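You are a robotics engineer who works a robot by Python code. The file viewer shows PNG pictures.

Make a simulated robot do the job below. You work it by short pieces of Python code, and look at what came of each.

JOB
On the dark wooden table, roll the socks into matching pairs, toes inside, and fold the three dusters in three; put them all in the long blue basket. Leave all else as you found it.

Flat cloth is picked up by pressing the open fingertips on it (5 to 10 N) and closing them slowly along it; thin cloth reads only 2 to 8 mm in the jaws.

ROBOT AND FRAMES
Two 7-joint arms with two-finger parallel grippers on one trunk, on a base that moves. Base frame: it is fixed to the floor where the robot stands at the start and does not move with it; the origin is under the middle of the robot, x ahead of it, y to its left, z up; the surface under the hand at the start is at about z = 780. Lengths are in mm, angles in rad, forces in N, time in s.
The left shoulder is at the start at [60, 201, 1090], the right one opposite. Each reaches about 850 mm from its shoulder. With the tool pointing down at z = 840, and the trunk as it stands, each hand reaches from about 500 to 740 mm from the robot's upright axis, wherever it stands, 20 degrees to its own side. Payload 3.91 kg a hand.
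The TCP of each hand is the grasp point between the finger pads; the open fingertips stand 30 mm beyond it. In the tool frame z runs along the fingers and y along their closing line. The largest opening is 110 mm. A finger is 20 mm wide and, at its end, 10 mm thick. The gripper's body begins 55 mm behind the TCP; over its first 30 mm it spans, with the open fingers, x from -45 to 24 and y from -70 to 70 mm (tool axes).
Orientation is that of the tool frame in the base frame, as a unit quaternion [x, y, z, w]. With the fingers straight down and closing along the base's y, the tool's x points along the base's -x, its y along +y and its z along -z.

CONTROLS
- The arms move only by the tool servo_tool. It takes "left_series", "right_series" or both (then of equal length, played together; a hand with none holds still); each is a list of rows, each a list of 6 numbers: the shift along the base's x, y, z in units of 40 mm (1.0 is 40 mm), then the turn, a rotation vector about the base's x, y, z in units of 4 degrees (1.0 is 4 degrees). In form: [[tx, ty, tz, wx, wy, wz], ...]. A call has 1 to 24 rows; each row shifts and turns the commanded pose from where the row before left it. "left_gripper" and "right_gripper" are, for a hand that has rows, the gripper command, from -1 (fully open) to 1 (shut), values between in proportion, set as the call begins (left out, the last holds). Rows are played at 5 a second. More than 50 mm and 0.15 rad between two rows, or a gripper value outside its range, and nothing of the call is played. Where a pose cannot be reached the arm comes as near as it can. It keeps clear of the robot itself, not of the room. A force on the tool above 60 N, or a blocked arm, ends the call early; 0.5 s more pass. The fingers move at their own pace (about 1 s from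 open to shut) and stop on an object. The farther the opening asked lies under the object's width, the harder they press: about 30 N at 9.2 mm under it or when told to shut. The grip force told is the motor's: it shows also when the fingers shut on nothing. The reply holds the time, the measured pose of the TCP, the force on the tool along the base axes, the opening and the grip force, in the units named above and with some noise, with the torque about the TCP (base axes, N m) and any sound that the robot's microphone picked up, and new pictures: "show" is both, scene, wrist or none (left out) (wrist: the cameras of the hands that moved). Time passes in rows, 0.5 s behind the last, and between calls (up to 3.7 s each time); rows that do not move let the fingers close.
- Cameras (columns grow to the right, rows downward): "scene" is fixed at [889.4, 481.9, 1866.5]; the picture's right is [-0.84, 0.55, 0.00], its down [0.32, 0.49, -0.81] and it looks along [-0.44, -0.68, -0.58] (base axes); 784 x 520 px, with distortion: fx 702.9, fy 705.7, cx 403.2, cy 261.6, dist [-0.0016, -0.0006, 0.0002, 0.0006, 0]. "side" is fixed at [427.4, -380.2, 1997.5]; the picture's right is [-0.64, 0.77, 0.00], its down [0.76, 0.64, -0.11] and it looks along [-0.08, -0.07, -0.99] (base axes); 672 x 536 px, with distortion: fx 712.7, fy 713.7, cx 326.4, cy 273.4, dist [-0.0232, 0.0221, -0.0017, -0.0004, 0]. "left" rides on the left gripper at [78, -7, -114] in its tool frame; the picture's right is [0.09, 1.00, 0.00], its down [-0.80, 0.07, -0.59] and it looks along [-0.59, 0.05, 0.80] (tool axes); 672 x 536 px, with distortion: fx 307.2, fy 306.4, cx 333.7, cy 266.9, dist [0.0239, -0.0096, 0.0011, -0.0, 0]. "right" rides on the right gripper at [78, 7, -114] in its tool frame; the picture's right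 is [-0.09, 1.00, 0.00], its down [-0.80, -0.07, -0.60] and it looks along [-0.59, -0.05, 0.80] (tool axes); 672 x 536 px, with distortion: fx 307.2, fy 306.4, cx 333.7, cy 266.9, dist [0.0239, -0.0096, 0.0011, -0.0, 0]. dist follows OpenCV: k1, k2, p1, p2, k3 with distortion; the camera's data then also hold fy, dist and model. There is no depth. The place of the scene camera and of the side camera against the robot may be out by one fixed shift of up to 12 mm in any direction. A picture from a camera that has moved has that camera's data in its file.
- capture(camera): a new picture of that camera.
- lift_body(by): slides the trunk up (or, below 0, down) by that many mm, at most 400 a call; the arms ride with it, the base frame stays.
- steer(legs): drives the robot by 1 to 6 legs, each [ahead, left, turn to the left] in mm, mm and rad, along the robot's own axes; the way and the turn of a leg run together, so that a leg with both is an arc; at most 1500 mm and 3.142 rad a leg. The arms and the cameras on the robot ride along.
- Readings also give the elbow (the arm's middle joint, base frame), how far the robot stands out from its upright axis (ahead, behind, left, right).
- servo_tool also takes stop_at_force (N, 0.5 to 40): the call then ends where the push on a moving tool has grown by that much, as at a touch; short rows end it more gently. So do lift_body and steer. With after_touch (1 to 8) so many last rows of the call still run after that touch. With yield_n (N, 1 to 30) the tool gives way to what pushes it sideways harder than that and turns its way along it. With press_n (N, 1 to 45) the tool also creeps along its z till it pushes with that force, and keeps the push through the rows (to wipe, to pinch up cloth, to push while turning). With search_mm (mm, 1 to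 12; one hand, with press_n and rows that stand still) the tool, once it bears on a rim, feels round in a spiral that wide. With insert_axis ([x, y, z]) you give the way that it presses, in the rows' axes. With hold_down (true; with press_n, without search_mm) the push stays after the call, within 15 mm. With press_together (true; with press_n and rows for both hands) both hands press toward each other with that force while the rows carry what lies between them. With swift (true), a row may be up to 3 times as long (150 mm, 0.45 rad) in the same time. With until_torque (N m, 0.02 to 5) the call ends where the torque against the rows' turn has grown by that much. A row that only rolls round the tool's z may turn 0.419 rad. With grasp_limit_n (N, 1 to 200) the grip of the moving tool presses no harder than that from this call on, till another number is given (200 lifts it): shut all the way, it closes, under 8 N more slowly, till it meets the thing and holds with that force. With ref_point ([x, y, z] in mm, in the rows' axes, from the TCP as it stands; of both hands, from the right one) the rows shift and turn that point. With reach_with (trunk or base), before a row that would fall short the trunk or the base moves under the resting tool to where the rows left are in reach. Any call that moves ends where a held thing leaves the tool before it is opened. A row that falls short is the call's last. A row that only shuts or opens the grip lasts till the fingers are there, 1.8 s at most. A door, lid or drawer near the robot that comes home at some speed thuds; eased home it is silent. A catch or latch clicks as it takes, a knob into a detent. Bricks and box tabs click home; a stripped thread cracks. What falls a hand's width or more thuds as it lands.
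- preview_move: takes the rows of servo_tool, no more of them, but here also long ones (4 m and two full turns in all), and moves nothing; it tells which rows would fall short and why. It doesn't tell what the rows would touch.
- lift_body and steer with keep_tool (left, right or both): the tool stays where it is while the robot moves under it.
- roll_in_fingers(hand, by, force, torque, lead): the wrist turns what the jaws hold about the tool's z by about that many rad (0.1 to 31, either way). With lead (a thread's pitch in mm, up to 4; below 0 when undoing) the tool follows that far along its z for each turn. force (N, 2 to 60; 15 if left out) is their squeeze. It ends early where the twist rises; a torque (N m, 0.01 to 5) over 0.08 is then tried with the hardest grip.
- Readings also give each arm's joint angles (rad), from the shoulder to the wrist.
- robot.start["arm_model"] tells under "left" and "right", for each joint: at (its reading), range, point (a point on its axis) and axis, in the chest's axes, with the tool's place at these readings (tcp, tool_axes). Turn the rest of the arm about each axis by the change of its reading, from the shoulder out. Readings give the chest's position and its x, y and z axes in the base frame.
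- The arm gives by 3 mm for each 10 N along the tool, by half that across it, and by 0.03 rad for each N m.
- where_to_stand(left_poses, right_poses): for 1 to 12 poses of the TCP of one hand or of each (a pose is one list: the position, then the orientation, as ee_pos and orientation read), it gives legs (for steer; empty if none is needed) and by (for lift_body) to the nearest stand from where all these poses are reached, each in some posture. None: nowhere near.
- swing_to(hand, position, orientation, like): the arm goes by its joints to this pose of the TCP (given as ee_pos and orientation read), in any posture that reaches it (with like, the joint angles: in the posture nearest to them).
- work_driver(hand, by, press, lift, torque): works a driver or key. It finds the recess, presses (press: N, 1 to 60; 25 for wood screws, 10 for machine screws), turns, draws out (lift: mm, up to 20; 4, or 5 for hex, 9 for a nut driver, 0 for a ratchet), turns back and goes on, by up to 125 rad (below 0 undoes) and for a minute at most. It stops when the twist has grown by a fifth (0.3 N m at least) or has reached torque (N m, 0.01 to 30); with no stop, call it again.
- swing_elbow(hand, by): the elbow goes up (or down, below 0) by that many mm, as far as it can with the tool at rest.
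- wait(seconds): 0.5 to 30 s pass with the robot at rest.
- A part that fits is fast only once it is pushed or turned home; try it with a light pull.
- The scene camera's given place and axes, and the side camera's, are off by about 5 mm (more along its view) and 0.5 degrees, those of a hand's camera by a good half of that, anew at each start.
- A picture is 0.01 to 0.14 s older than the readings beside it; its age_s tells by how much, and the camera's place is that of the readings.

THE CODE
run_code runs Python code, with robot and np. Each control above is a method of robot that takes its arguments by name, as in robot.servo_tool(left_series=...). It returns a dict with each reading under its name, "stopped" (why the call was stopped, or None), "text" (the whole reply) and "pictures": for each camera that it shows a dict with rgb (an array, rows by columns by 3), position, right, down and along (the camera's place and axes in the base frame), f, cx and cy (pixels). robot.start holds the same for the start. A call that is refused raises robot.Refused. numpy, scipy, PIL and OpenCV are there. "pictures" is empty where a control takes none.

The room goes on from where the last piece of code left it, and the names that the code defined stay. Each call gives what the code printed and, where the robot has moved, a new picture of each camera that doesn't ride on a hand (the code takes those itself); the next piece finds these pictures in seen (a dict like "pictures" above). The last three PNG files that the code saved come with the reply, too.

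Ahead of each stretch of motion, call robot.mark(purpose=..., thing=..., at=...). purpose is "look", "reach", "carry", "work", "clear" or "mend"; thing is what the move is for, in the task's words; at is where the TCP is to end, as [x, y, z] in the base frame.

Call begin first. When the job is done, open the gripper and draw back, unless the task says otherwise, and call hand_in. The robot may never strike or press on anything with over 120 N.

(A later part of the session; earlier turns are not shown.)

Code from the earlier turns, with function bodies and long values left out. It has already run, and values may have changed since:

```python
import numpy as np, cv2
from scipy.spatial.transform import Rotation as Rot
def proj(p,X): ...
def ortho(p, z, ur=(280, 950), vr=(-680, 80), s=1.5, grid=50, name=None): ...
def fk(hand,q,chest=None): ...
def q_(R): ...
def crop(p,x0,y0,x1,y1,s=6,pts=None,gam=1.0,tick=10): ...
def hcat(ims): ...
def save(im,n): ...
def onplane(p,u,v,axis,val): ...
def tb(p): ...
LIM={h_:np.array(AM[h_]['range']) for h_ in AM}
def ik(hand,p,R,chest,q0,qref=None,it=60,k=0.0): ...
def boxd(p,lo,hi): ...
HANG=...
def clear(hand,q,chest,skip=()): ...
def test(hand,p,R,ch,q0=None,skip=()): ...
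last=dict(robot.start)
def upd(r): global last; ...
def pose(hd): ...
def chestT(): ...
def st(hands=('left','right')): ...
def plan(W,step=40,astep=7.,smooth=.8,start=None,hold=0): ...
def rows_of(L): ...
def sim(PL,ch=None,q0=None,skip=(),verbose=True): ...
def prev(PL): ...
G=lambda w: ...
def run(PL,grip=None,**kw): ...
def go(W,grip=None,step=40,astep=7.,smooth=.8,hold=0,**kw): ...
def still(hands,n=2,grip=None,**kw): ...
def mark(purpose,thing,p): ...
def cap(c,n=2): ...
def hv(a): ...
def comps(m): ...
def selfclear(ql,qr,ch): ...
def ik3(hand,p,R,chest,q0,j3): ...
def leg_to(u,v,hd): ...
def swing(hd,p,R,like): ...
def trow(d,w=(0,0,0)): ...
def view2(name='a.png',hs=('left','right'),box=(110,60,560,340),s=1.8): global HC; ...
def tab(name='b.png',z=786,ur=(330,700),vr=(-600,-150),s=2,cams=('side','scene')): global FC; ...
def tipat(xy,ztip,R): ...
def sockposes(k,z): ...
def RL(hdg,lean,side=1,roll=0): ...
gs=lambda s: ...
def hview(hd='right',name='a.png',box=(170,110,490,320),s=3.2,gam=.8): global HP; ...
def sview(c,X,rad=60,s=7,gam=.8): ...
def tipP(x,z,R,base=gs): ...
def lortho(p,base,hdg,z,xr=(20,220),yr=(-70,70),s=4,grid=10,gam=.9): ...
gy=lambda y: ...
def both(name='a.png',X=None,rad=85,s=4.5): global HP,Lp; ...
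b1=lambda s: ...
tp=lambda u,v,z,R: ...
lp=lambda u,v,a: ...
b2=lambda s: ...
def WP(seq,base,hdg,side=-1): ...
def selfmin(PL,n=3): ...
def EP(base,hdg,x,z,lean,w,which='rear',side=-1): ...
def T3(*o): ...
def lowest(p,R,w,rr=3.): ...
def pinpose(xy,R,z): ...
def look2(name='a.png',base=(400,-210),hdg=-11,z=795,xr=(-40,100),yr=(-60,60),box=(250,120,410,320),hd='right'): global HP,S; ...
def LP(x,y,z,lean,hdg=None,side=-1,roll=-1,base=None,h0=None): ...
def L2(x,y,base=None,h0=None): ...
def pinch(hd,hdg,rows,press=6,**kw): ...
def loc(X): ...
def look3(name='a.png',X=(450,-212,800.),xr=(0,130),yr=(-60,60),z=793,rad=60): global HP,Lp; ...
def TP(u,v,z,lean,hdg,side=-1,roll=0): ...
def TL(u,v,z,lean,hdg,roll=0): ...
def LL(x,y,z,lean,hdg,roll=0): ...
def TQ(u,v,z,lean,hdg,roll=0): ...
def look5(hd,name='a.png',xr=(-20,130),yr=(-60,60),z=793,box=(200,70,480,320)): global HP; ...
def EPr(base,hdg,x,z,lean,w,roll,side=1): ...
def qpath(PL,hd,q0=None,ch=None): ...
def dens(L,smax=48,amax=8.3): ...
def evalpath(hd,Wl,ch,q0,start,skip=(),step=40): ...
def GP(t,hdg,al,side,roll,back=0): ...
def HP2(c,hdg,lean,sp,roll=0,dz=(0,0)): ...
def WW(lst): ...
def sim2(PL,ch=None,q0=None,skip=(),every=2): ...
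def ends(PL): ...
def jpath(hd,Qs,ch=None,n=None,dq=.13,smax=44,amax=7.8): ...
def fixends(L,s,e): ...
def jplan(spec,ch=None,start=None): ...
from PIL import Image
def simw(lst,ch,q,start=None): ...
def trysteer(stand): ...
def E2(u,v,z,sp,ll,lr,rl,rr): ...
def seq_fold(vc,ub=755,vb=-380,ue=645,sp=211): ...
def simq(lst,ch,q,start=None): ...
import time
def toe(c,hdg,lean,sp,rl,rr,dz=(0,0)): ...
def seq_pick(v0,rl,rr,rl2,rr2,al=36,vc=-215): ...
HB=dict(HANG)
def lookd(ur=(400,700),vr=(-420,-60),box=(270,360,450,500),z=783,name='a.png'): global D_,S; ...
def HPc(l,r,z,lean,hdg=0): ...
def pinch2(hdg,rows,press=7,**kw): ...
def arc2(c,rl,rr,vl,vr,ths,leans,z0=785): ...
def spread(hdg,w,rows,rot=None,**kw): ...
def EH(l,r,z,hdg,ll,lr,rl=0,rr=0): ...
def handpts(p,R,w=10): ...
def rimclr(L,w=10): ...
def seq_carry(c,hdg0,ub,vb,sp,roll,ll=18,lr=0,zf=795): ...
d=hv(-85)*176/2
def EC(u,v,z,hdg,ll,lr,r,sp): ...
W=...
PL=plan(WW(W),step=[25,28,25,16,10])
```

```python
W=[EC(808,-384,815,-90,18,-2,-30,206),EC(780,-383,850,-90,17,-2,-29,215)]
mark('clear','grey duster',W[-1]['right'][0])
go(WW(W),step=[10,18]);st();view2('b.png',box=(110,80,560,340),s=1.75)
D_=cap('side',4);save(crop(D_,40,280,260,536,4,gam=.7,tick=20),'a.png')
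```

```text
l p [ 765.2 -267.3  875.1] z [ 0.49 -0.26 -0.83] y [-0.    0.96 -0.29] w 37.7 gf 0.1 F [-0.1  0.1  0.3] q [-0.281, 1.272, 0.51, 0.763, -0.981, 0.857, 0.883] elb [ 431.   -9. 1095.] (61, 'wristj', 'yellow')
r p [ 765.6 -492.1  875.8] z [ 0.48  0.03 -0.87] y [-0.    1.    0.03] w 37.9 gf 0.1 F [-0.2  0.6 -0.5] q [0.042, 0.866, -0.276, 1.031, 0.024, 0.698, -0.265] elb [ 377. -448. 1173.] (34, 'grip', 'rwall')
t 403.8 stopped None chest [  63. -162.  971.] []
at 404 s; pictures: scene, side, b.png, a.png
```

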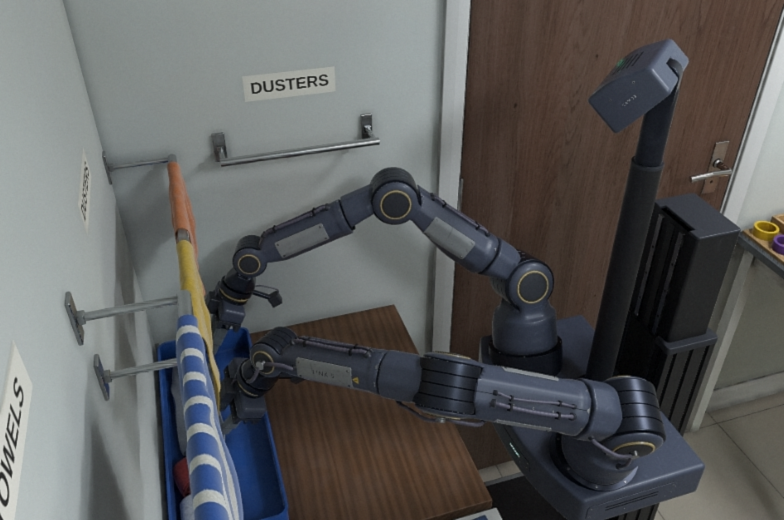

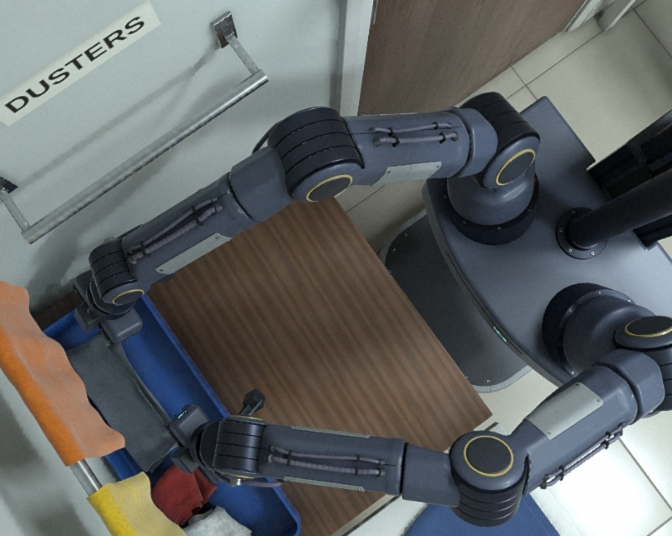

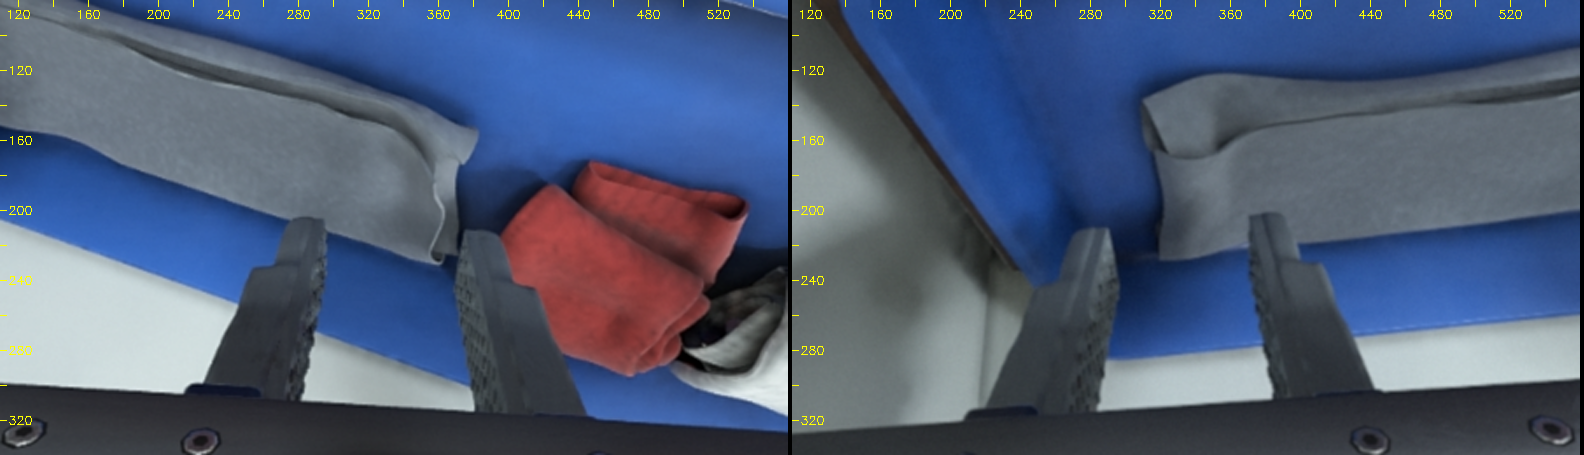

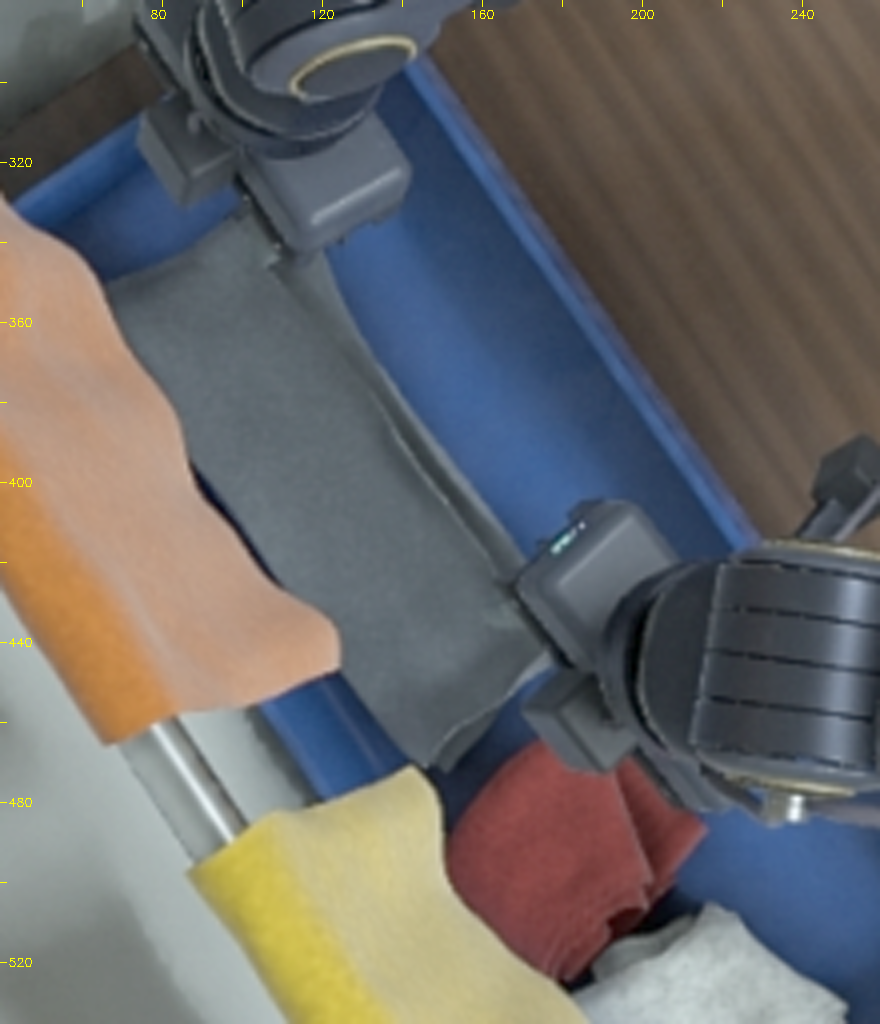

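```python
HC={h:cap(h,5) for h in('left','right')};L_,R_=HC['left'],HC['right']
save(hcat([crop(L_,300,120,420,250,6.5,gam=.8),crop(R_,290,110,410,240,6.5,gam=.8)]),'b.png')
print('L far corner top',T3((L_,358,230),(D_,145,471)))
print('L far corner inner',T3((L_,371,226),(D_,150,471)))
print('R far corner',T3((R_,320,228),(D_,66,351)))
save(ortho(D_,790,(680,900),(-560,-180),3,20),'a.png')
```

```text
L far corner top (array([ 857.3, -265.1,  799.3]), [0.1, 0.1])
L far corner inner (array([ 851.8, -258.3,  795.1]), [2.0, 2.0])
R far corner (array([ 853.9, -503.7,  803.3]), [0.5, 0.5])
at 404 s; pictures: b.png, a.png
```

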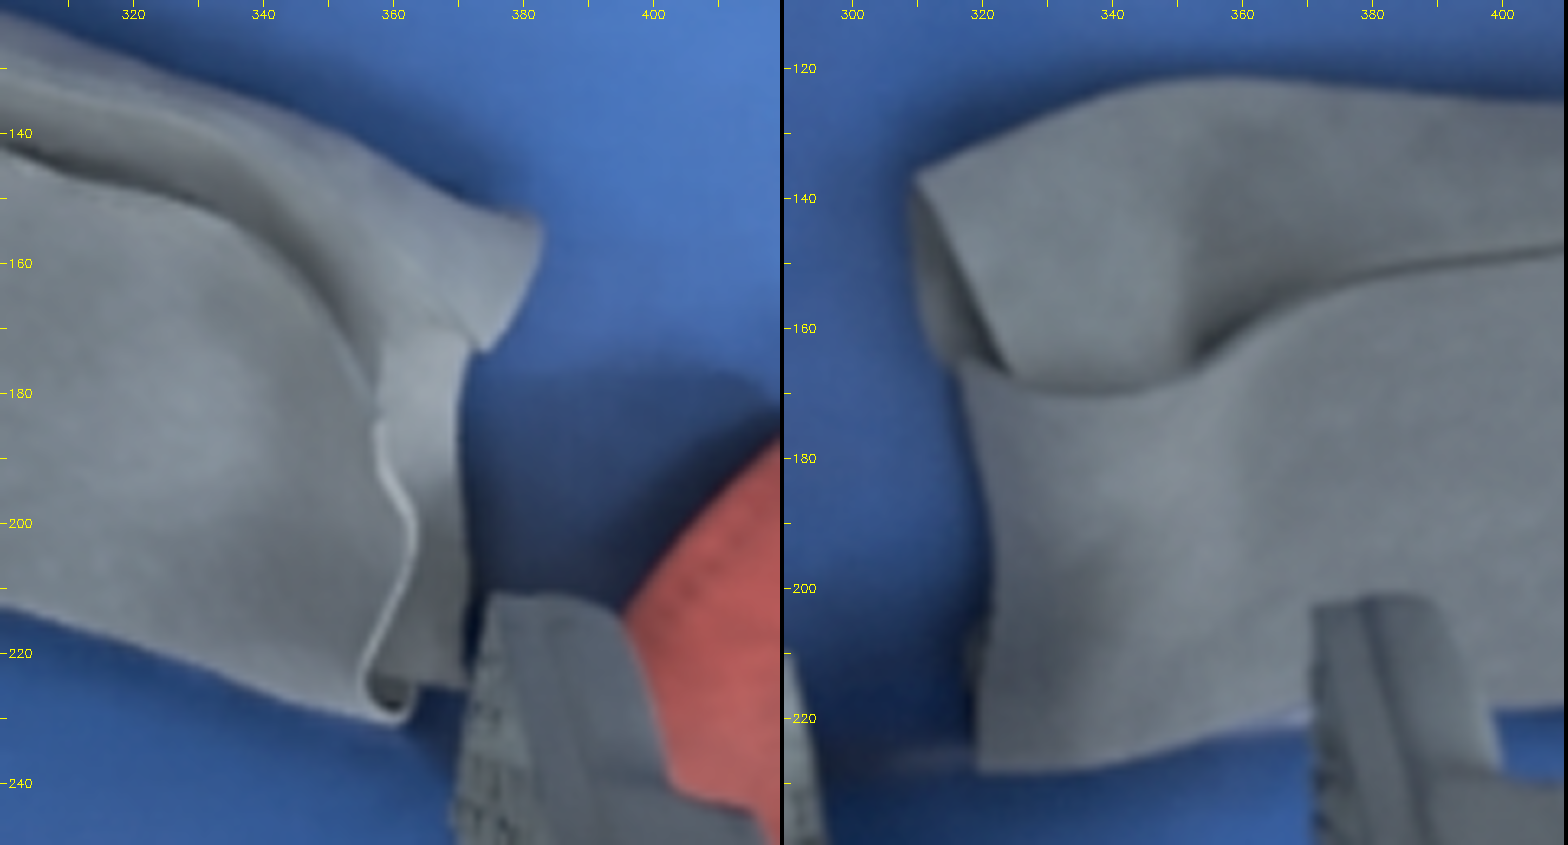

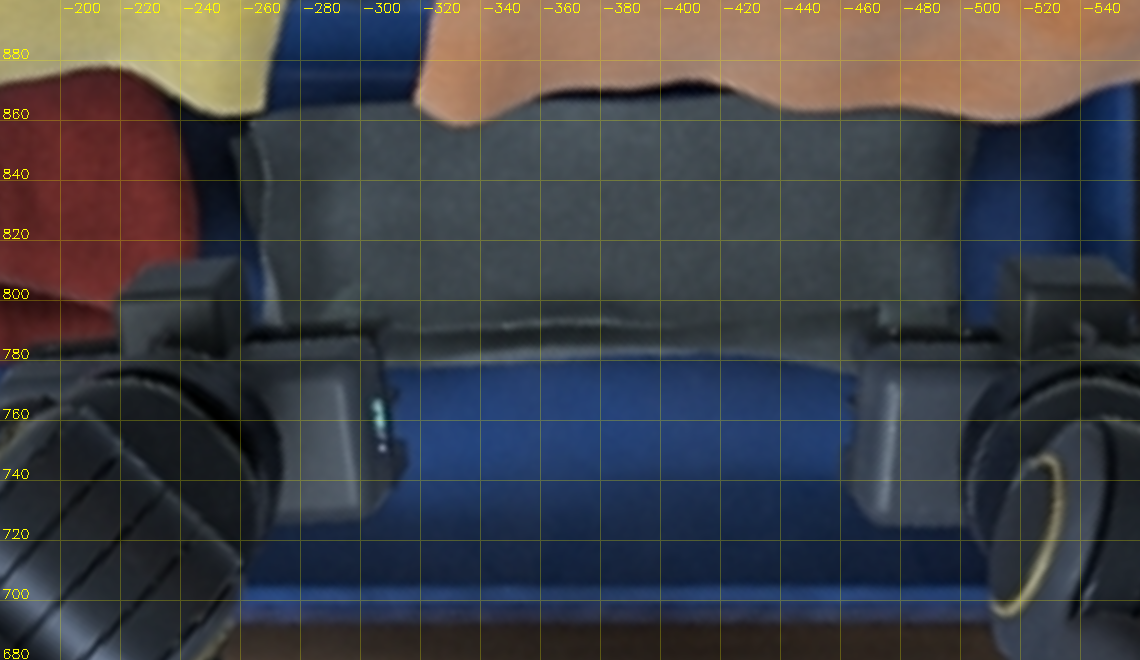

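```python
S=cap('scene',6);D_=cap('side',6)
save(hcat([crop(S,160,150,220,310,6,gam=.7,tick=10),crop(D_,0,270,140,470,4.8,gam=.8,tick=10)]),'a.png')
for X in[(765,-309,1118),(765,-548,1118),(765,-272,1118),(765,-33,1118)]: print(X,proj(S,tb(X)).round(1),proj(D_,tb(X)).round(1))
```

```text
(765, -309, 1118) [[203.9 295.7]] [[122.6 438.7]]
(765, -548, 1118) [[192.5 223.9]] [[ 15.3 278.7]]
(765, -272, 1118) [[206.  308.9]] [[139.7 464.1]]
(765, -33, 1118) [[222.4 412. ]] [[253.3 632.2]]
at 404 s; pictures: a.png
```

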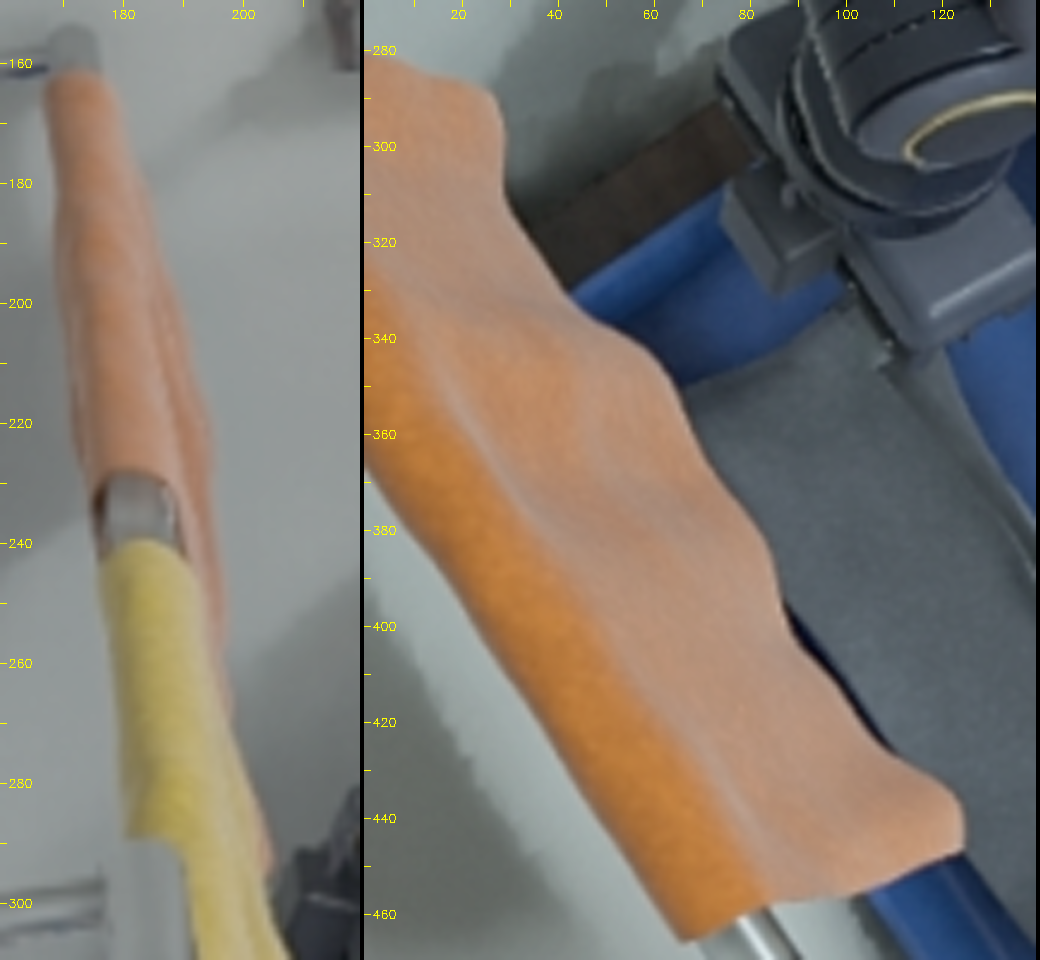

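```python
print(onplane(D_,124.5,446.5,2,1118),onplane(D_,26,288,2,1118))
def softarm(hand,L,q0,ch,lam=.25,tail=3,pw=30.):
    q=np.array(q0,float);lo,hi=LIM[hand].T;out=[L[0]];Q=[q.copy()]
    seq=[(x,lam) for x in L[1:]]+[(L[-1],lam*f) for f in(.3,.05,1e-4)[-tail:]]
    for (p,R),lm in seq:
        tip=p+30*R[:,2];qp=q.copy()
        for it in range(8):
            pos,Rt,pts,axs=fk(hand,q,ch);t=pos+30*Rt[:,2]
            e=np.r_[pw*(tip-t)/300,Rot.from_matrix(R@Rt.T).as_rotvec()];J=np.vstack([pw*np.cross(axs,t-pts).T/300,axs.T])
            dq=np.linalg.solve(J.T@J+lm*np.eye(7),J.T@e-lm*(q-qp));dq*=min(1,.3/max(np.abs(dq).max(),1e-9));q=np.clip(q+dq,lo+.03,hi-.03)
            if np.abs(dq).max()<1e-3:break
        pos,Rt,_,_=fk(hand,q,ch);out.append((pos,Rt));Q.append(q.copy())
    return out,Q
def soft(PL,q0=None,ch=None,lam=.25,tail=3):
    ch=ch or chestT();o={};Q={}
    for h in PL:
        q=np.array(q0[h] if q0 else last[h+'_joint angles'],float);q=ik(h,*PL[h][0],ch,q)[0]
        o[h],Q[h]=softarm(h,PL[h],q,ch,lam,tail)
    return o,Q
def report(PL,Q,ch=None,skip=('basket',)):
    ch=ch or chestT();n=len(Q['left'])
    for h in Q:
        q=np.array(Q[h]);print('  ',h[0],n-1,'dq',np.abs(np.diff(q,axis=0)).max().round(2),'mg',np.minimum(q-LIM[h][:,0],LIM[h][:,1]-q).min().round(2),min(clear(h,q[i],ch,skip)+(i,) for i in range(0,n,2)),'rim',rimclr(PL[h][::2])[0],q[-1].round(1),fk(h,q[-1],ch)[2][3].round(),
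          'maxrot',round(max(np.degrees(Rot.from_matrix(b[1]@a[1].T).magnitude()) for a,b in zip(PL[h],PL[h][1:])),1))
    print('   self',min(selfclear(Q['left'][i],Q['right'][i],ch)+(i,) for i in range(0,n,2)))
def PP(c,lean,sp,rl,rr,side,hdg=0):
    return {hd:tp(*(np.array(c,float)+s*sp/2*hv(hdg+90)),RL(hdg,lean,side,r)) for hd,s,r in(('left',1,rl),('right',-1,rr))}
def PG(tl,tr,al,rl,rr,side,back=0): return {'left':GP(tl,0,al,side,rl,back),'right':GP(tr,0,al,side,rr,back)}
def seq_off(c,sp,rl,rr,side,vc,al=36):
    return [PP((c[0]-60,c[1],1138),108,sp+2,rl,rr,side),PP((c[0]-130,c[1]+10,1125),76,sp+6,rl*.7,rr*.7,side),PP((610,(c[1]+vc)/2,1100),45,208,rl*.4,rr*.4,side),PP((640,vc,1050),20,211,0,0,side)]
TLo=(774,-318,1137);TRo=(768,-516,1137)
for side,rl,rr in((1,12,12),(1,20,15),(-1,25,25)):
    print(side,rl,rr)
    mid={h:tp(u,v,z,RL(-135 if side==1 else -45,0,-1)) for h,(u,v,z) in(('left',(720,-290,930)),('right',(720,-495,930)))}
    for h in mid:
        R=Rot.from_rotvec([0,-np.radians(55),0]).as_matrix()@mid[h][1];t=mid[h][0]+30*mid[h][1][:,2];mid[h]=(t-30*R[:,2],R)
    W=[mid,PP((700,-410,1040),100,200,rl,rr,side),PG(TLo,TRo,36,rl,rr,side,55)]
    PL,Q=soft(plan(WW(W),step=30,astep=6.5));report(PL,Q)
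    q1={h:Q[h][-1] for h in Q};g=PG(TLo,TRo,36,rl,rr,side);q1={h:ik(h,*g[h],chestT(),q1[h])[0] for h in g}
    HANG.pop('orange');P2,Q2=soft(plan(WW(seq_off((771,-417),198,rl,rr,side,-300)),step=25,astep=6,start=g),q1);report(P2,Q2);HANG.update(HB)
```

```text
[ 768.2 -300.  1118. ] [ 760.4 -530.6 1118. ]
1 12 12
   l 29 dq 0.1 mg 0.03 (60, 'wristj', 'yellow', 0) rim 54 [-0.8  1.2 -0.3  1.3 -2.8  1.3  1.1] [ 349. -116. 1167.] maxrot 6.5
   r 29 dq 0.15 mg 0.57 (-29, 'elbow', 'rwall', 28) rim 31 [ 0.5  0.7  0.5  1.7 -0.3 -1.4  1.2] [ 317. -557. 1166.] maxrot 7.9
   self (32, 'grip', 'cam', 20)
   l 23 dq 0.17 mg 0.02 (59, 'grip', 'yellow', 0) rim 175 [-0.5  0.8  0.2  0.9 -0.7  1.4 -0.8] [ 326.   10. 1239.] maxrot 7.0
   r 23 dq 0.16 mg 0.7 (-23, 'elbow', 'rwall', 2) rim 174 [ 0.2  0.4  0.5  1.2 -0.6  1.3  1.9] [ 260. -489. 1252.] maxrot 6.5
   self (40, 'grip', 'cam', 0)
1 20 15
   l 30 dq 0.12 mg 0.03 (60, 'wristj', 'yellow', 0) rim 54 [-0.8  1.1 -0.4  1.4 -2.8  1.3  1.3] [ 340. -114. 1178.] maxrot 6.4
   r 30 dq 0.14 mg 0.54 (-18, 'elbow', 'rwall', 26) rim 31 [ 0.5  0.7  0.4  1.7 -0.2 -1.5  1.2] [ 324. -546. 1170.] maxrot 7.3
   self (40, 'grip', 'cam', 18)
   l 23 dq 0.22 mg 0.02 (52, 'grip', 'yellow', 0) rim 175 [-1.1  1.1 -1.3  0.9 -2.5 -1.4  1.7] [ 256. -147. 1218.] maxrot 7.9
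   r 23 dq 0.17 mg 0.69 (-14, 'elbow', 'rwall', 2) rim 174 [ 0.1  0.4  0.4  1.2 -0.6  1.3  1.8] [ 258. -485. 1254.] maxrot 7.2
   self (48, 'grip', 'cam', 0)
-1 25 25
   l 26 dq 0.24 mg 0.03 (60, 'wristj', 'yellow', 0) rim 54 [ 0.2  1.5  1.3  1.7 -2.8  0.9  3. ] [451. 117. 952.] maxrot 10.6
   r 26 dq 0.15 mg 0.57 (14, 'cam', 'rwall', 14) rim 31 [-0.4  0.8 -0.6  1.7  0.4 -1.4 -1.5] [ 353. -353. 1217.] maxrot 8.2
   self (18, 'cam', 'wristj', 26)
   l 23 dq 0.16 mg 0.02 (78, 'grip', 'yellow', 2) rim 173 [-0.2  1.2  1.7  0.9 -1.9  2.   2.5] [ 438.   30. 1092.] maxrot 41.3
   r 23 dq 0.31 mg 0.44 (-3, 'wristj', 'grail', 16) rim 175 [-0.6  0.5 -0.8  1.2  0.   1.2 -1.7] [ 249. -377. 1283.] maxrot 14.2
   self (-10, 'cam', 'fore', 0)
at 404 s; pictures: none, as the robot has not moved
```

```python
def armcost(h,L,Q,ch,skip=('basket',),want=45):
    q=np.array(Q);mg=np.minimum(q-LIM[h][:,0],LIM[h][:,1]-q).min()
    cl=min(clear(h,q[i],ch,skip)[0] for i in list(range(2,len(q),3))+[len(q)-1])
    rot=max(np.degrees(Rot.from_matrix(b[1]@a[1].T).magnitude()) for a,b in zip(L,L[1:]))
    return np.linalg.norm(np.diff(q,axis=0),axis=1).sum()+8*max(0,.3-mg)+.08*max(0,want-cl)+.3*max(0,rot-8)+3*np.abs(np.diff(q,axis=0)).max(),cl,mg
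def Rv(lean,roll,yaw):
    "yaw about the tool axis: 0 = side -1 facing forward, -180 = side +1"
    return RL(0,lean,-1,roll)@Rot.from_euler('z',-yaw,degrees=True).as_matrix()
print(np.abs(Rv(0,0,-90)-RL(-90,0,-1)).max(),np.abs(Rv(100,12,-180)-RL(0,100,1,12)).max())
ch=chestT();res={}
import itertools
for h,T,rr in(('left',TLo,15),('right',TRo,15)):
    res[h]=[];q0=np.array(last[h+'_joint angles']);p0=pose(h)
    for r1,r2 in itertools.product((-10,5,20,35,50),(5,20,35)):
        W=[tp(725,T[1]+22,930,Rv(55,r1,-125)),tp(705,T[1]+10,1040,Rv(98,r2,-165)),GP(T,0,36,1,rr,55)]
        L=plan({h:W},step=30,astep=6.5)[h];L,Q=softarm(h,L,q0,ch)
        res[h].append((armcost(h,L,Q,ch),r1,r2,Q[-1].round(1).tolist(),fk(h,Q[-1],ch)[2][3].round().tolist()))
    for r in sorted(res[h])[:5]:print(h,np.round(r[0],2),r[1:])
```

```text
0.0 3.191891195797325e-16
left [5.03e+00 6.80e+01 3.00e-02] (5, 5, [-0.8, 1.2, -0.4, 1.3, -2.8, 1.3, 1.2], [339.0, -124.0, 1171.0])
left [5.04e+00 6.80e+01 3.00e-02] (-10, 5, [-0.8, 1.2, -0.4, 1.3, -2.8, 1.3, 1.3], [335.0, -130.0, 1171.0])
left [5.4e+00 6.8e+01 3.0e-02] (20, 5, [-0.8, 1.2, -0.4, 1.3, -2.8, 1.3, 1.2], [344.0, -116.0, 1172.0])
left [5.47e+00 6.80e+01 3.00e-02] (5, 20, [-0.8, 1.2, -0.4, 1.3, -2.8, 1.3, 1.2], [345.0, -115.0, 1172.0])
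left [5.53e+00 6.70e+01 3.00e-02] (-10, 20, [-0.8, 1.2, -0.4, 1.3, -2.8, 1.3, 1.2], [341.0, -121.0, 1172.0])
right [ 5.25 29.    0.49] (20, 20, [-0.1, 0.7, -0.4, 1.7, 0.1, -1.5, 1.6], [345.0, -430.0, 1215.0])
right [ 5.46 29.    0.51] (20, 35, [-0.2, 0.8, -0.6, 1.7, 0.1, -1.5, 1.7], [353.0, -392.0, 1216.0])
right [ 5.75 32.    0.53] (35, 20, [-0.3, 0.8, -0.8, 1.7, 0.2, -1.5, 1.8], [359.0, -359.0, 1212.0])
right [ 5.81 32.    0.59] (35, 35, [-0.5, 1.0, -1.1, 1.7, 0.4, -1.4, 2.0], [371.0, -293.0, 1188.0])
right [ 6.03 32.    0.5 ] (35, 5, [-0.2, 0.8, -0.5, 1.7, 0.1, -1.5, 1.7], [350.0, -408.0, 1216.0])
at 404 s; pictures: none, as the robot has not moved
```

```python
h='left';q0=np.array(last['left_joint angles']);res=[]
for l1,r1,r2,rr in itertools.product((45,60),(40,55,70),(25,45),(15,)):
    W=[tp(725,TLo[1]+10,930,Rv(l1,r1,-125)),tp(705,TLo[1],1040,Rv(98,r2,-165)),GP(TLo,0,36,1,rr,55)]
    L=plan({h:W},step=30,astep=6.5)[h];L,Q=softarm(h,L,q0,ch)
    res.append((armcost(h,L,Q,ch),l1,r1,r2,len(Q),Q[-1].round(1).tolist(),fk(h,Q[-1],ch)[2][3].round().tolist()))
for r in sorted(res)[:6]:print(h,np.round(r[0],2),r[1:])
g=GP(TLo,0,36,1,15,55)
for qr in([-0.8,1.1,-0.3,1.35,0.35,-1.3,-1.9],[-0.4,1.,0.3,1.35,-0.2,-1.3,-1.4],[-0.1,1.2,0.8,1.35,-0.7,-1.3,-1.0]):
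    qg,e,a=ik(h,*g,ch,qr);n=26
    Qs=[q0+(qg-q0)*t for t in np.linspace(0,1,n)];L=[fk(h,q,ch)[:2] for q in Qs]
    print(qg.round(2),round(e),fk(h,qg,ch)[2][3].round(),[ (L[i][0]+30*L[i][1][:,2]).round().tolist() for i in(6,12,18)],[L[i][1][:,2].round(2).tolist() for i in(6,12,18)])
    sim({h:L},skip=('basket',))
```

```text
left [6.71e+00 6.80e+01 3.00e-02] (60, 40, 25, 33, [-0.7, 1.1, -0.2, 1.3, -2.8, 1.3, 1.1], [363.0, -87.0, 1170.0])
left [6.82e+00 6.70e+01 3.00e-02] (45, 40, 25, 33, [-0.7, 1.1, -0.2, 1.3, -2.8, 1.4, 1.1], [365.0, -84.0, 1170.0])
left [7.8e+00 6.8e+01 3.0e-02] (60, 40, 45, 35, [-0.4, 1.1, 0.2, 1.4, -2.8, 1.4, 0.8], [401.0, -30.0, 1148.0])
left [7.84e+00 6.60e+01 3.00e-02] (45, 55, 25, 36, [-0.6, 1.1, -0.0, 1.4, -2.8, 1.4, 1.0], [377.0, -67.0, 1165.0])
left [8.05e+00 6.70e+01 3.00e-02] (45, 40, 45, 35, [-0.3, 1.2, 0.4, 1.4, -2.8, 1.4, 0.7], [414.0, -11.0, 1134.0])
left [8.08e+00 6.80e+01 3.00e-02] (60, 55, 25, 35, [-0.6, 1.1, -0.1, 1.4, -2.8, 1.4, 1.0], [374.0, -72.0, 1167.0])
[-0.78  1.16 -0.37  1.33  0.26 -1.31 -1.94] 0 [ 342. -119. 1172.] [[763.0, -383.0, 882.0], [755.0, -428.0, 935.0], [757.0, -404.0, 1007.0]] [[0.58, -0.56, -0.59], [0.68, -0.68, -0.27], [0.8, -0.59, 0.12]]
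sim left 25 rows err 0 limit margin 0.39 clear (61, 'wristj', 'yellow', 0) q [-1.2   1.67 -1.39  1.33  0.86 -0.92 -1.27] elb [ 245. -265. 1046.]
[-0.54  1.12  0.04  1.33  0.02 -1.35 -2.18] 0 [ 384.  -56. 1161.] [[771.0, -377.0, 901.0], [761.0, -421.0, 970.0], [755.0, -398.0, 1040.0]] [[0.59, -0.59, -0.55], [0.67, -0.72, -0.18], [0.76, -0.62, 0.2]]
sim left 25 rows err 0 limit margin 0.65 clear (61, 'wristj', 'yellow', 0) q [-1.09  1.41 -1.    1.33  0.63 -1.13 -1.53] elb [ 275. -219. 1123.]
[-0.32  1.17  0.41  1.33 -0.19 -1.33 -2.41] 0 [ 418.   -6. 1128.] [[775.0, -373.0, 904.0], [764.0, -414.0, 980.0], [754.0, -393.0, 1053.0]] [[0.58, -0.61, -0.54], [0.65, -0.75, -0.13], [0.73, -0.64, 0.26]]
sim left 25 rows err 0 limit margin 0.73 clear (61, 'wristj', 'yellow', 0) q [-0.95  1.25 -0.68  1.33  0.44 -1.25 -1.74] elb [ 309. -168. 1160.]
at 404 s; pictures: none, as the robot has not moved
```

```python
def off1(h,T,rr,r3,r4,vend,side=1):
    y=-180 if side==1 else 0
    return [tp(T[0]-60,T[1],1138,Rv(108,(rr+r3)/2,y)),tp(T[0]-130,T[1]*.9+vend*.1,1125,Rv(78,r3,y)),tp(610,(T[1]+vend)/2,1100,Rv(45,r4,y)),tp(640,vend,1050,Rv(20,0,y))]
for h,T,vend,R1,R2,RR in(('left',TLo,-190,(-10,5,20),(-10,5),(-5,0,5)),('right',TRo,-400,(20,35),(15,30),(0,8))):
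    res=[];q0=np.array(last[h+'_joint angles'])
    for r1,r2,rr in itertools.product(R1,R2,RR):
        W=[tp(725,T[1]+22,930,Rv(55,r1,-125)),tp(705,T[1]+10,1040,Rv(98,r2,-165)),GP(T,0,36,1,rr,55)]
        L=plan({h:W},step=30,astep=6.5)[h];L,Q=softarm(h,L,q0,ch)
        g=GP(T,0,36,1,rr);qg=ik(h,*g,ch,Q[-1])[0]
        res.append((armcost(h,L,Q+[qg],ch),r1,r2,rr,qg.round(2).tolist(),fk(h,qg,ch)[2][3].round().tolist()))
    for r in sorted(res)[:5]:print(h,np.round(r[0],2).tolist(),r[1:])
    rr,qg=sorted(res)[0][3:5];res=[];HANG.pop('orange')
    for r3,r4 in itertools.product((-15,0,15,30),(-15,0,15)):
        g=GP(T,0,36,1,rr);L=plan({h:off1(h,T,rr,r3,r4,vend)},step=25,astep=6,start={h:g})[h];L,Q=softarm(h,L,qg,ch)
        res.append((armcost(h,L,Q,ch),r3,r4,Q[-1].round(2).tolist(),fk(h,Q[-1],ch)[2][3].round().tolist()))
    HANG.update(HB)
    for r in sorted(res)[:4]:print('  off',np.round(r[0],2).tolist(),r[1:])
```

```text
left [3.01, 58.0, 0.52] (-10, -10, -5, [-0.83, 1.4, -0.45, 0.8, -2.34, 1.2, 0.91], [346.0, -171.0, 1110.0])
left [3.08, 59.0, 0.42] (-10, -10, 0, [-0.84, 1.35, -0.47, 0.9, -2.44, 1.17, 1.01], [343.0, -164.0, 1124.0])
left [3.21, 58.0, 0.48] (5, -10, -5, [-0.82, 1.39, -0.41, 0.8, -2.38, 1.21, 0.9], [349.0, -167.0, 1111.0])
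left [3.21, 58.0, 0.31] (-10, -10, 5, [-0.83, 1.31, -0.49, 0.98, -2.55, 1.15, 1.1], [342.0, -157.0, 1135.0])
left [3.26, 59.0, 0.39] (5, -10, 0, [-0.82, 1.34, -0.43, 0.9, -2.48, 1.18, 0.99], [347.0, -159.0, 1125.0])
  off [3.28, 90.0, 0.52] (-15, -15, [-0.48, 0.77, 0.32, 0.95, -0.72, 1.43, -0.82], [332.0, 20.0, 1235.0])
  off [3.44, 90.0, 0.52] (-15, 0, [-0.49, 0.77, 0.31, 0.95, -0.71, 1.43, -0.83], [331.0, 19.0, 1236.0])
  off [3.83, 90.0, 0.52] (0, -15, [-0.52, 0.77, 0.23, 0.95, -0.66, 1.41, -0.85], [326.0, 14.0, 1239.0])
  off [3.84, 90.0, 0.52] (-15, 15, [-0.49, 0.77, 0.3, 0.95, -0.7, 1.42, -0.83], [331.0, 19.0, 1236.0])
right [6.02, 29.0, 0.48] (20, 30, 8, [-0.12, 0.77, -0.53, 1.51, -0.06, -1.35, 1.75], [356.0, -419.0, 1208.0])
right [6.29, 32.0, 0.48] (35, 15, 8, [-0.21, 0.81, -0.68, 1.51, 0.0, -1.36, 1.84], [363.0, -394.0, 1206.0])
right [6.31, 32.0, 0.49] (35, 30, 8, [-0.35, 0.93, -0.96, 1.51, 0.14, -1.34, 2.02], [377.0, -344.0, 1192.0])
right [6.35, 27.0, 0.46] (20, 30, 0, [-0.06, 0.77, -0.54, 1.47, -0.25, -1.38, 1.85], [357.0, -433.0, 1203.0])
right [6.74, 18.0, 0.49] (20, 15, 8, [0.02, 0.73, -0.31, 1.51, -0.15, -1.34, 1.64], [347.0, -453.0, 1206.0])
  off [6.96, 12.0, 0.66] (0, 15, [-0.34, 0.41, -0.28, 1.22, -0.27, 1.2, 1.66], [249.0, -427.0, 1277.0])
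  off [6.97, 8.0, 0.66] (0, 0, [-0.41, 0.42, -0.39, 1.22, -0.22, 1.2, 1.63], [248.0, -417.0, 1279.0])
  off [7.91, -2.0, 0.66] (0, -15, [-0.49, 0.44, -0.53, 1.22, -0.14, 1.19, 1.58], [248.0, -404.0, 1282.0])
  off [8.17, 45.0, 0.03] (30, 15, [-0.33, 0.41, -0.27, 1.22, 2.83, -1.2, -1.47], [249.0, -428.0, 1277.0])
at 404 s; pictures: none, as the robot has not moved
```

```python
def paircost(PLn,q0=None,extra=None,want=40,wself=35):
    PL,Q=soft(PLn,q0);c=0;info=[]
    for h in PL:
        Qh=Q[h]+([ik(h,*extra[h],ch,Q[h][-1])[0]] if extra else [])
        a=armcost(h,PL[h],Qh,ch,want=want);c+=a[0];info+=[a[1],round(a[2],2)]
    n=len(Q['left']);s=min(selfclear(Q['left'][i],Q['right'][i],ch)[0] for i in list(range(3,n,3))+[n-1])
    return c+.1*max(0,wself-s)+.04*n,info+[s],PL,Q
def search(f,x0,sig,T=45,seed=0):
    rng=np.random.default_rng(seed);x=np.array(x0,float);best=f(x);t0=time.time();n=0
    while time.time()-t0<T:
        y=x+np.array(sig)*rng.normal(size=len(x))*(rng.random(len(x))<.4);r=f(y);n+=1
        if r[0]<best[0]:x,best=y,r
    print(n,'evals',x.round().tolist(),round(best[0],2),best[1]);return x,best
RLo,RRo=0,6
def app_o(x):
    W=[{'left':tp(725,-280+x[0],930,Rv(50,x[1],-125)),'right':tp(725+x[9],-495,930,Rv(x[8],x[2],-125))},
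       {'left':tp(705,-295+x[3],1040,Rv(95,x[4],-165)),'right':tp(705,-505+x[7],1040,Rv(x[6],x[5],-165))},PG(TLo,TRo,36,RLo,RRo,1,55)]
    return paircost(plan(WW(W),step=32,astep=6.5),extra=PG(TLo,TRo,36,RLo,RRo,1))
xa,ba=search(app_o,[20,0,25,25,-5,22,100,0,58,0],[12,6,6,12,6,6,6,8,6,10]);report(ba[2],ba[3])
```

```text
168 evals [-8.0, -4.0, 15.0, 58.0, -7.0, 21.0, 101.0, -8.0, 38.0, 10.0] 10.67 [59, np.float64(0.34), 32, np.float64(0.48), 29]
   l 32 dq 0.07 mg 0.34 (60, 'wristj', 'yellow', 0) rim 54 [-0.9  1.3 -0.4  1.1 -2.5  1.4  1. ] [ 335. -160. 1141.] maxrot 6.3
   r 32 dq 0.12 mg 0.48 (32, 'elbow', 'grail', 2) rim 31 [-0.1  0.7 -0.5  1.7 -0.1 -1.5  1.7] [ 347. -436. 1212.] maxrot 6.6
   self (26, 'grip', 'cam', 28)
at 404 s; pictures: none, as the robot has not moved
```

```python
RRo=4;ba=app_o(xa);report(ba[2],ba[3])
g=PG(TLo,TRo,36,RLo,RRo,1);qg={h:ik(h,*g[h],ch,ba[3][h][-1])[0] for h in g}
def P4(c,sp,ll,lr,rl,rr,y=-180): return {'left':tp(c[0],c[1]+sp/2,c[2],Rv(ll,rl,y)),'right':tp(c[0],c[1]-sp/2,c[2],Rv(lr,rr,y))}
def off_o(x,g_=None,q_=None):
    W=[P4((711,-417,1138),202,110,112,0,4),P4((640,-408,1128),206,x[0],x[1],x[2],x[3]),P4((x[12],-340+x[4],1105),209,x[5],x[6],x[7],x[8]),P4((645,-290+x[9],1055),211,28,28,x[10],x[11]),P4((650,-270,1036),211,18,18,0,0)]
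    return paircost(plan(WW(W),step=25,astep=6,start=g_ or g),q_ or qg)
HANG.pop('orange')
xo,bo=search(off_o,[90,95,-5,4,0,55,60,-8,0,0,0,0,605],[6,6,5,5,15,6,6,5,5,12,4,4,10],T=50);report(bo[2],bo[3])
HANG.update(HB)
```

```text
l 32 dq 0.07 mg 0.34 (60, 'wristj', 'yellow', 0) rim 54 [-0.9  1.3 -0.4  1.1 -2.5  1.4  1. ] [ 335. -160. 1141.] maxrot 6.3
   r 32 dq 0.12 mg 0.47 (29, 'elbow', 'grail', 30) rim 31 [-0.   0.7 -0.5  1.7 -0.2 -1.5  1.7] [ 347. -440. 1210.] maxrot 6.6
   self (33, 'grip', 'cam', 28)
267 evals [73.0, 87.0, -6.0, 3.0, 9.0, 49.0, 67.0, -8.0, -4.0, -3.0, -2.0, -0.0, 652.0] 9.17 [76, np.float64(0.34), 34, np.float64(0.65), 41]
   l 26 dq 0.13 mg 0.34 (69, 'grip', 'yellow', 0) rim 176 [-0.4  0.8  0.3  1.  -0.7  1.4 -0.9] [ 338.   33. 1231.] maxrot 6.1
   r 26 dq 0.14 mg 0.65 (32, 'elbow', 'grail', 0) rim 174 [-0.4  0.5 -0.4  1.2 -0.2  1.2  1.7] [ 267. -406. 1273.] maxrot 5.9
   self (39, 'wrist', 'cam', 2)
at 404 s; pictures: none, as the robot has not moved
```

```python
PL=ba[2];sim2(PL,skip=('basket',))
ok=prev({h:L[:20] for h,L in PL.items()}) and prev(PL)
if ok:
    mark('reach','orange duster',PL['right'][-1][0])
    run(PL,{'left':44,'right':44});st();view2('a.png',box=(110,0,560,340),s=1.75)
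```

```text
l 32 rows err 0 mg 0.36 clr (60, 'wristj', 'yellow', 0) dqmax 0.07 q [-0.87  1.3  -0.37  1.12 -2.5   1.36  1.04] elb [ 333. -162. 1141.]
  r 32 rows err 0 mg 0.48 clr (27, 'elbow', 'grail', 30) dqmax 0.12 q [-0.03  0.73 -0.47  1.68 -0.2  -1.53  1.74] elb [ 346. -442. 1210.]
  self (33, 'grip', 'cam', 28)
preview: every row is in reach
preview: every row is in reach
l p [ 705.1 -318.8 1086.9] z [0.81 0.   0.59] y [-0.59 -0.    0.81] w 43.7 gf 0.0 F [-0.6  0.4  0.5] q [-0.864, 1.299, -0.361, 1.127, -2.512, 1.374, 1.026] elb [ 332. -161. 1142.] (115, 'grip', 'orange')
r p [ 699.8 -510.4 1087.9] z [ 0.81 -0.07  0.59] y [-0.59 -0.    0.81] w 43.9 gf 0.1 F [ 0.3  0.2 -0.2] q [-0.024, 0.719, -0.447, 1.688, -0.204, -1.531, 1.728] elb [ 343. -444. 1212.] (25, 'elbow', 'grail')
t 410.7 stopped None chest [  63. -162.  971.] []
at 411 s; pictures: scene, side, a.png
```

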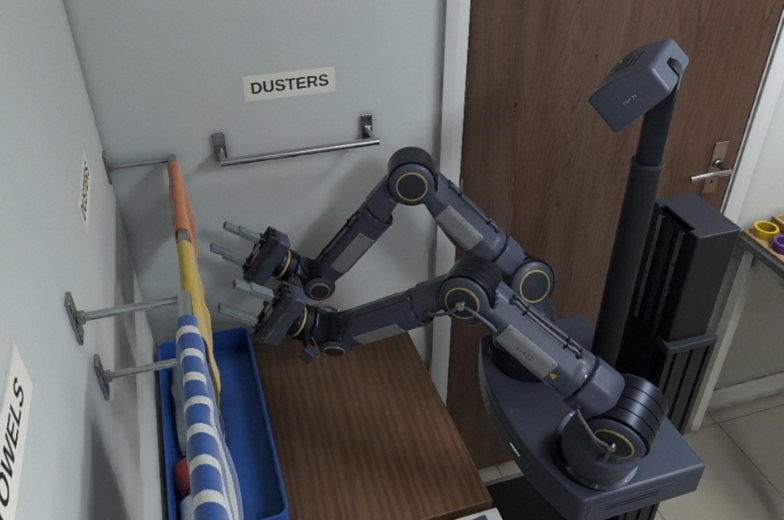

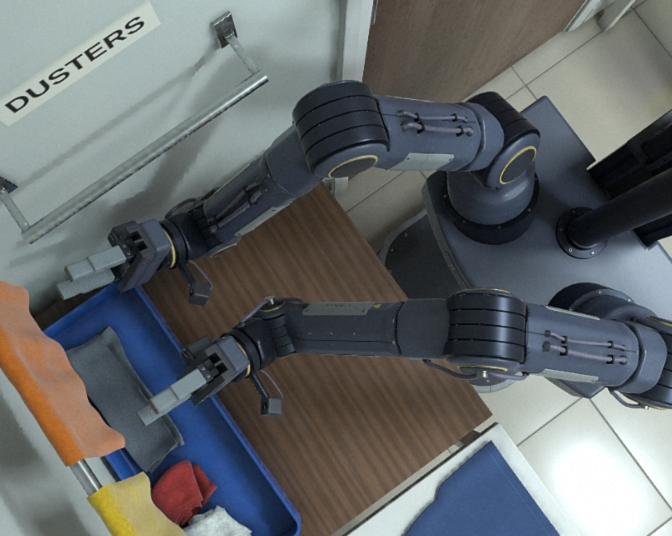

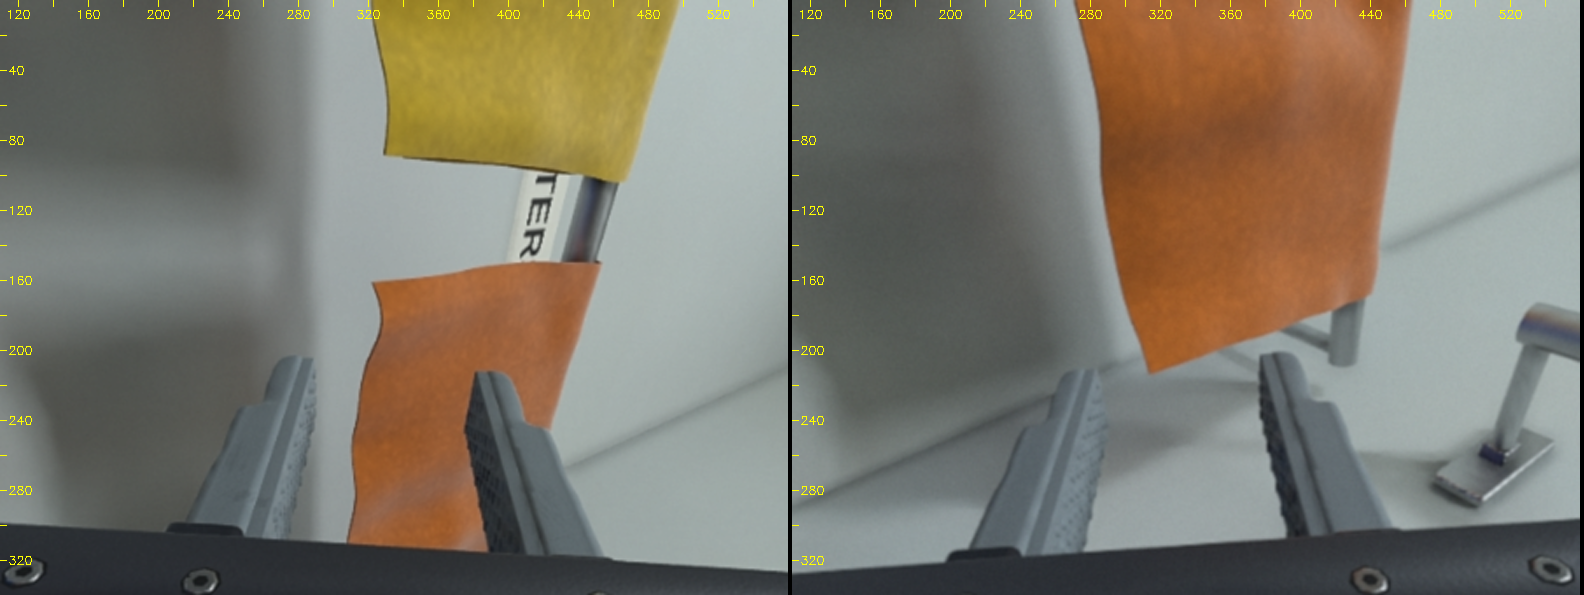

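```python
HC={h:cap(h,4) for h in('left','right')};L_,R_=HC['left'],HC['right'];D_=cap('side',5)
print('orange L',T3((L_,322.5,161),(D_,124.5,446.5)))
print('orange R',T3((R_,313,213),(D_,26,288)))
print('yellow R',T3((L_,329,88),(D_,143,471.5)))
for nm,pp,C,z in(('L',[(124.5,446.5),(124,438),(119,431),(110,425),(100,412)],L_,0),('R',[(26,288),(29,297),(29,309),(35,320),(46,335)],R_,0)):
    for z in(1112,1120,1128):
        X=np.array([onplane(D_,u,v,2,z) for u,v in pp]);print(nm,z,X[:,:2].round().tolist(),proj(C,np.array([tb(x) for x in X])).round().tolist())
save(hcat([crop(L_,290,60,480,260,4,gam=.8),crop(R_,260,60,470,260,4,gam=.8)]),'a.png')
Image.fromarray(L_['rgb']).save('b.png')
```

```text
orange L (array([ 766.8, -299.3, 1123.4]), [0.4, 0.4])
orange R (array([ 762.1, -529. , 1116.7]), [2.4, 2.4])
yellow R (array([ 765.1, -261.7, 1123.4]), [0.8, 0.8])
L 1112 [[770.0, -300.0], [765.0, -309.0], [765.0, -320.0], [770.0, -332.0], [771.0, -352.0]] [[303.0, 164.0], [308.0, 181.0], [307.0, 198.0], [302.0, 213.0], [301.0, 238.0]]
L 1120 [[768.0, -300.0], [762.0, -309.0], [763.0, -319.0], [768.0, -331.0], [769.0, -351.0]] [[317.0, 163.0], [321.0, 180.0], [320.0, 196.0], [315.0, 211.0], [312.0, 236.0]]
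L 1128 [[765.0, -300.0], [760.0, -308.0], [760.0, -318.0], [765.0, -331.0], [766.0, -350.0]] [[330.0, 162.0], [334.0, 178.0], [332.0, 194.0], [327.0, 209.0], [324.0, 234.0]]
R 1112 [[762.0, -532.0], [765.0, -521.0], [773.0, -508.0], [775.0, -492.0], [774.0, -469.0]] [[310.0, 223.0], [305.0, 206.0], [295.0, 184.0], [289.0, 159.0], [282.0, 118.0]]
R 1120 [[760.0, -530.0], [763.0, -518.0], [771.0, -506.0], [772.0, -490.0], [771.0, -467.0]] [[321.0, 217.0], [316.0, 200.0], [307.0, 178.0], [302.0, 153.0], [296.0, 111.0]]
R 1128 [[758.0, -527.0], [761.0, -516.0], [769.0, -504.0], [770.0, -488.0], [769.0, -465.0]] [[332.0, 210.0], [328.0, 193.0], [319.0, 171.0], [314.0, 146.0], [310.0, 104.0]]
at 411 s; pictures: a.png, b.png
```

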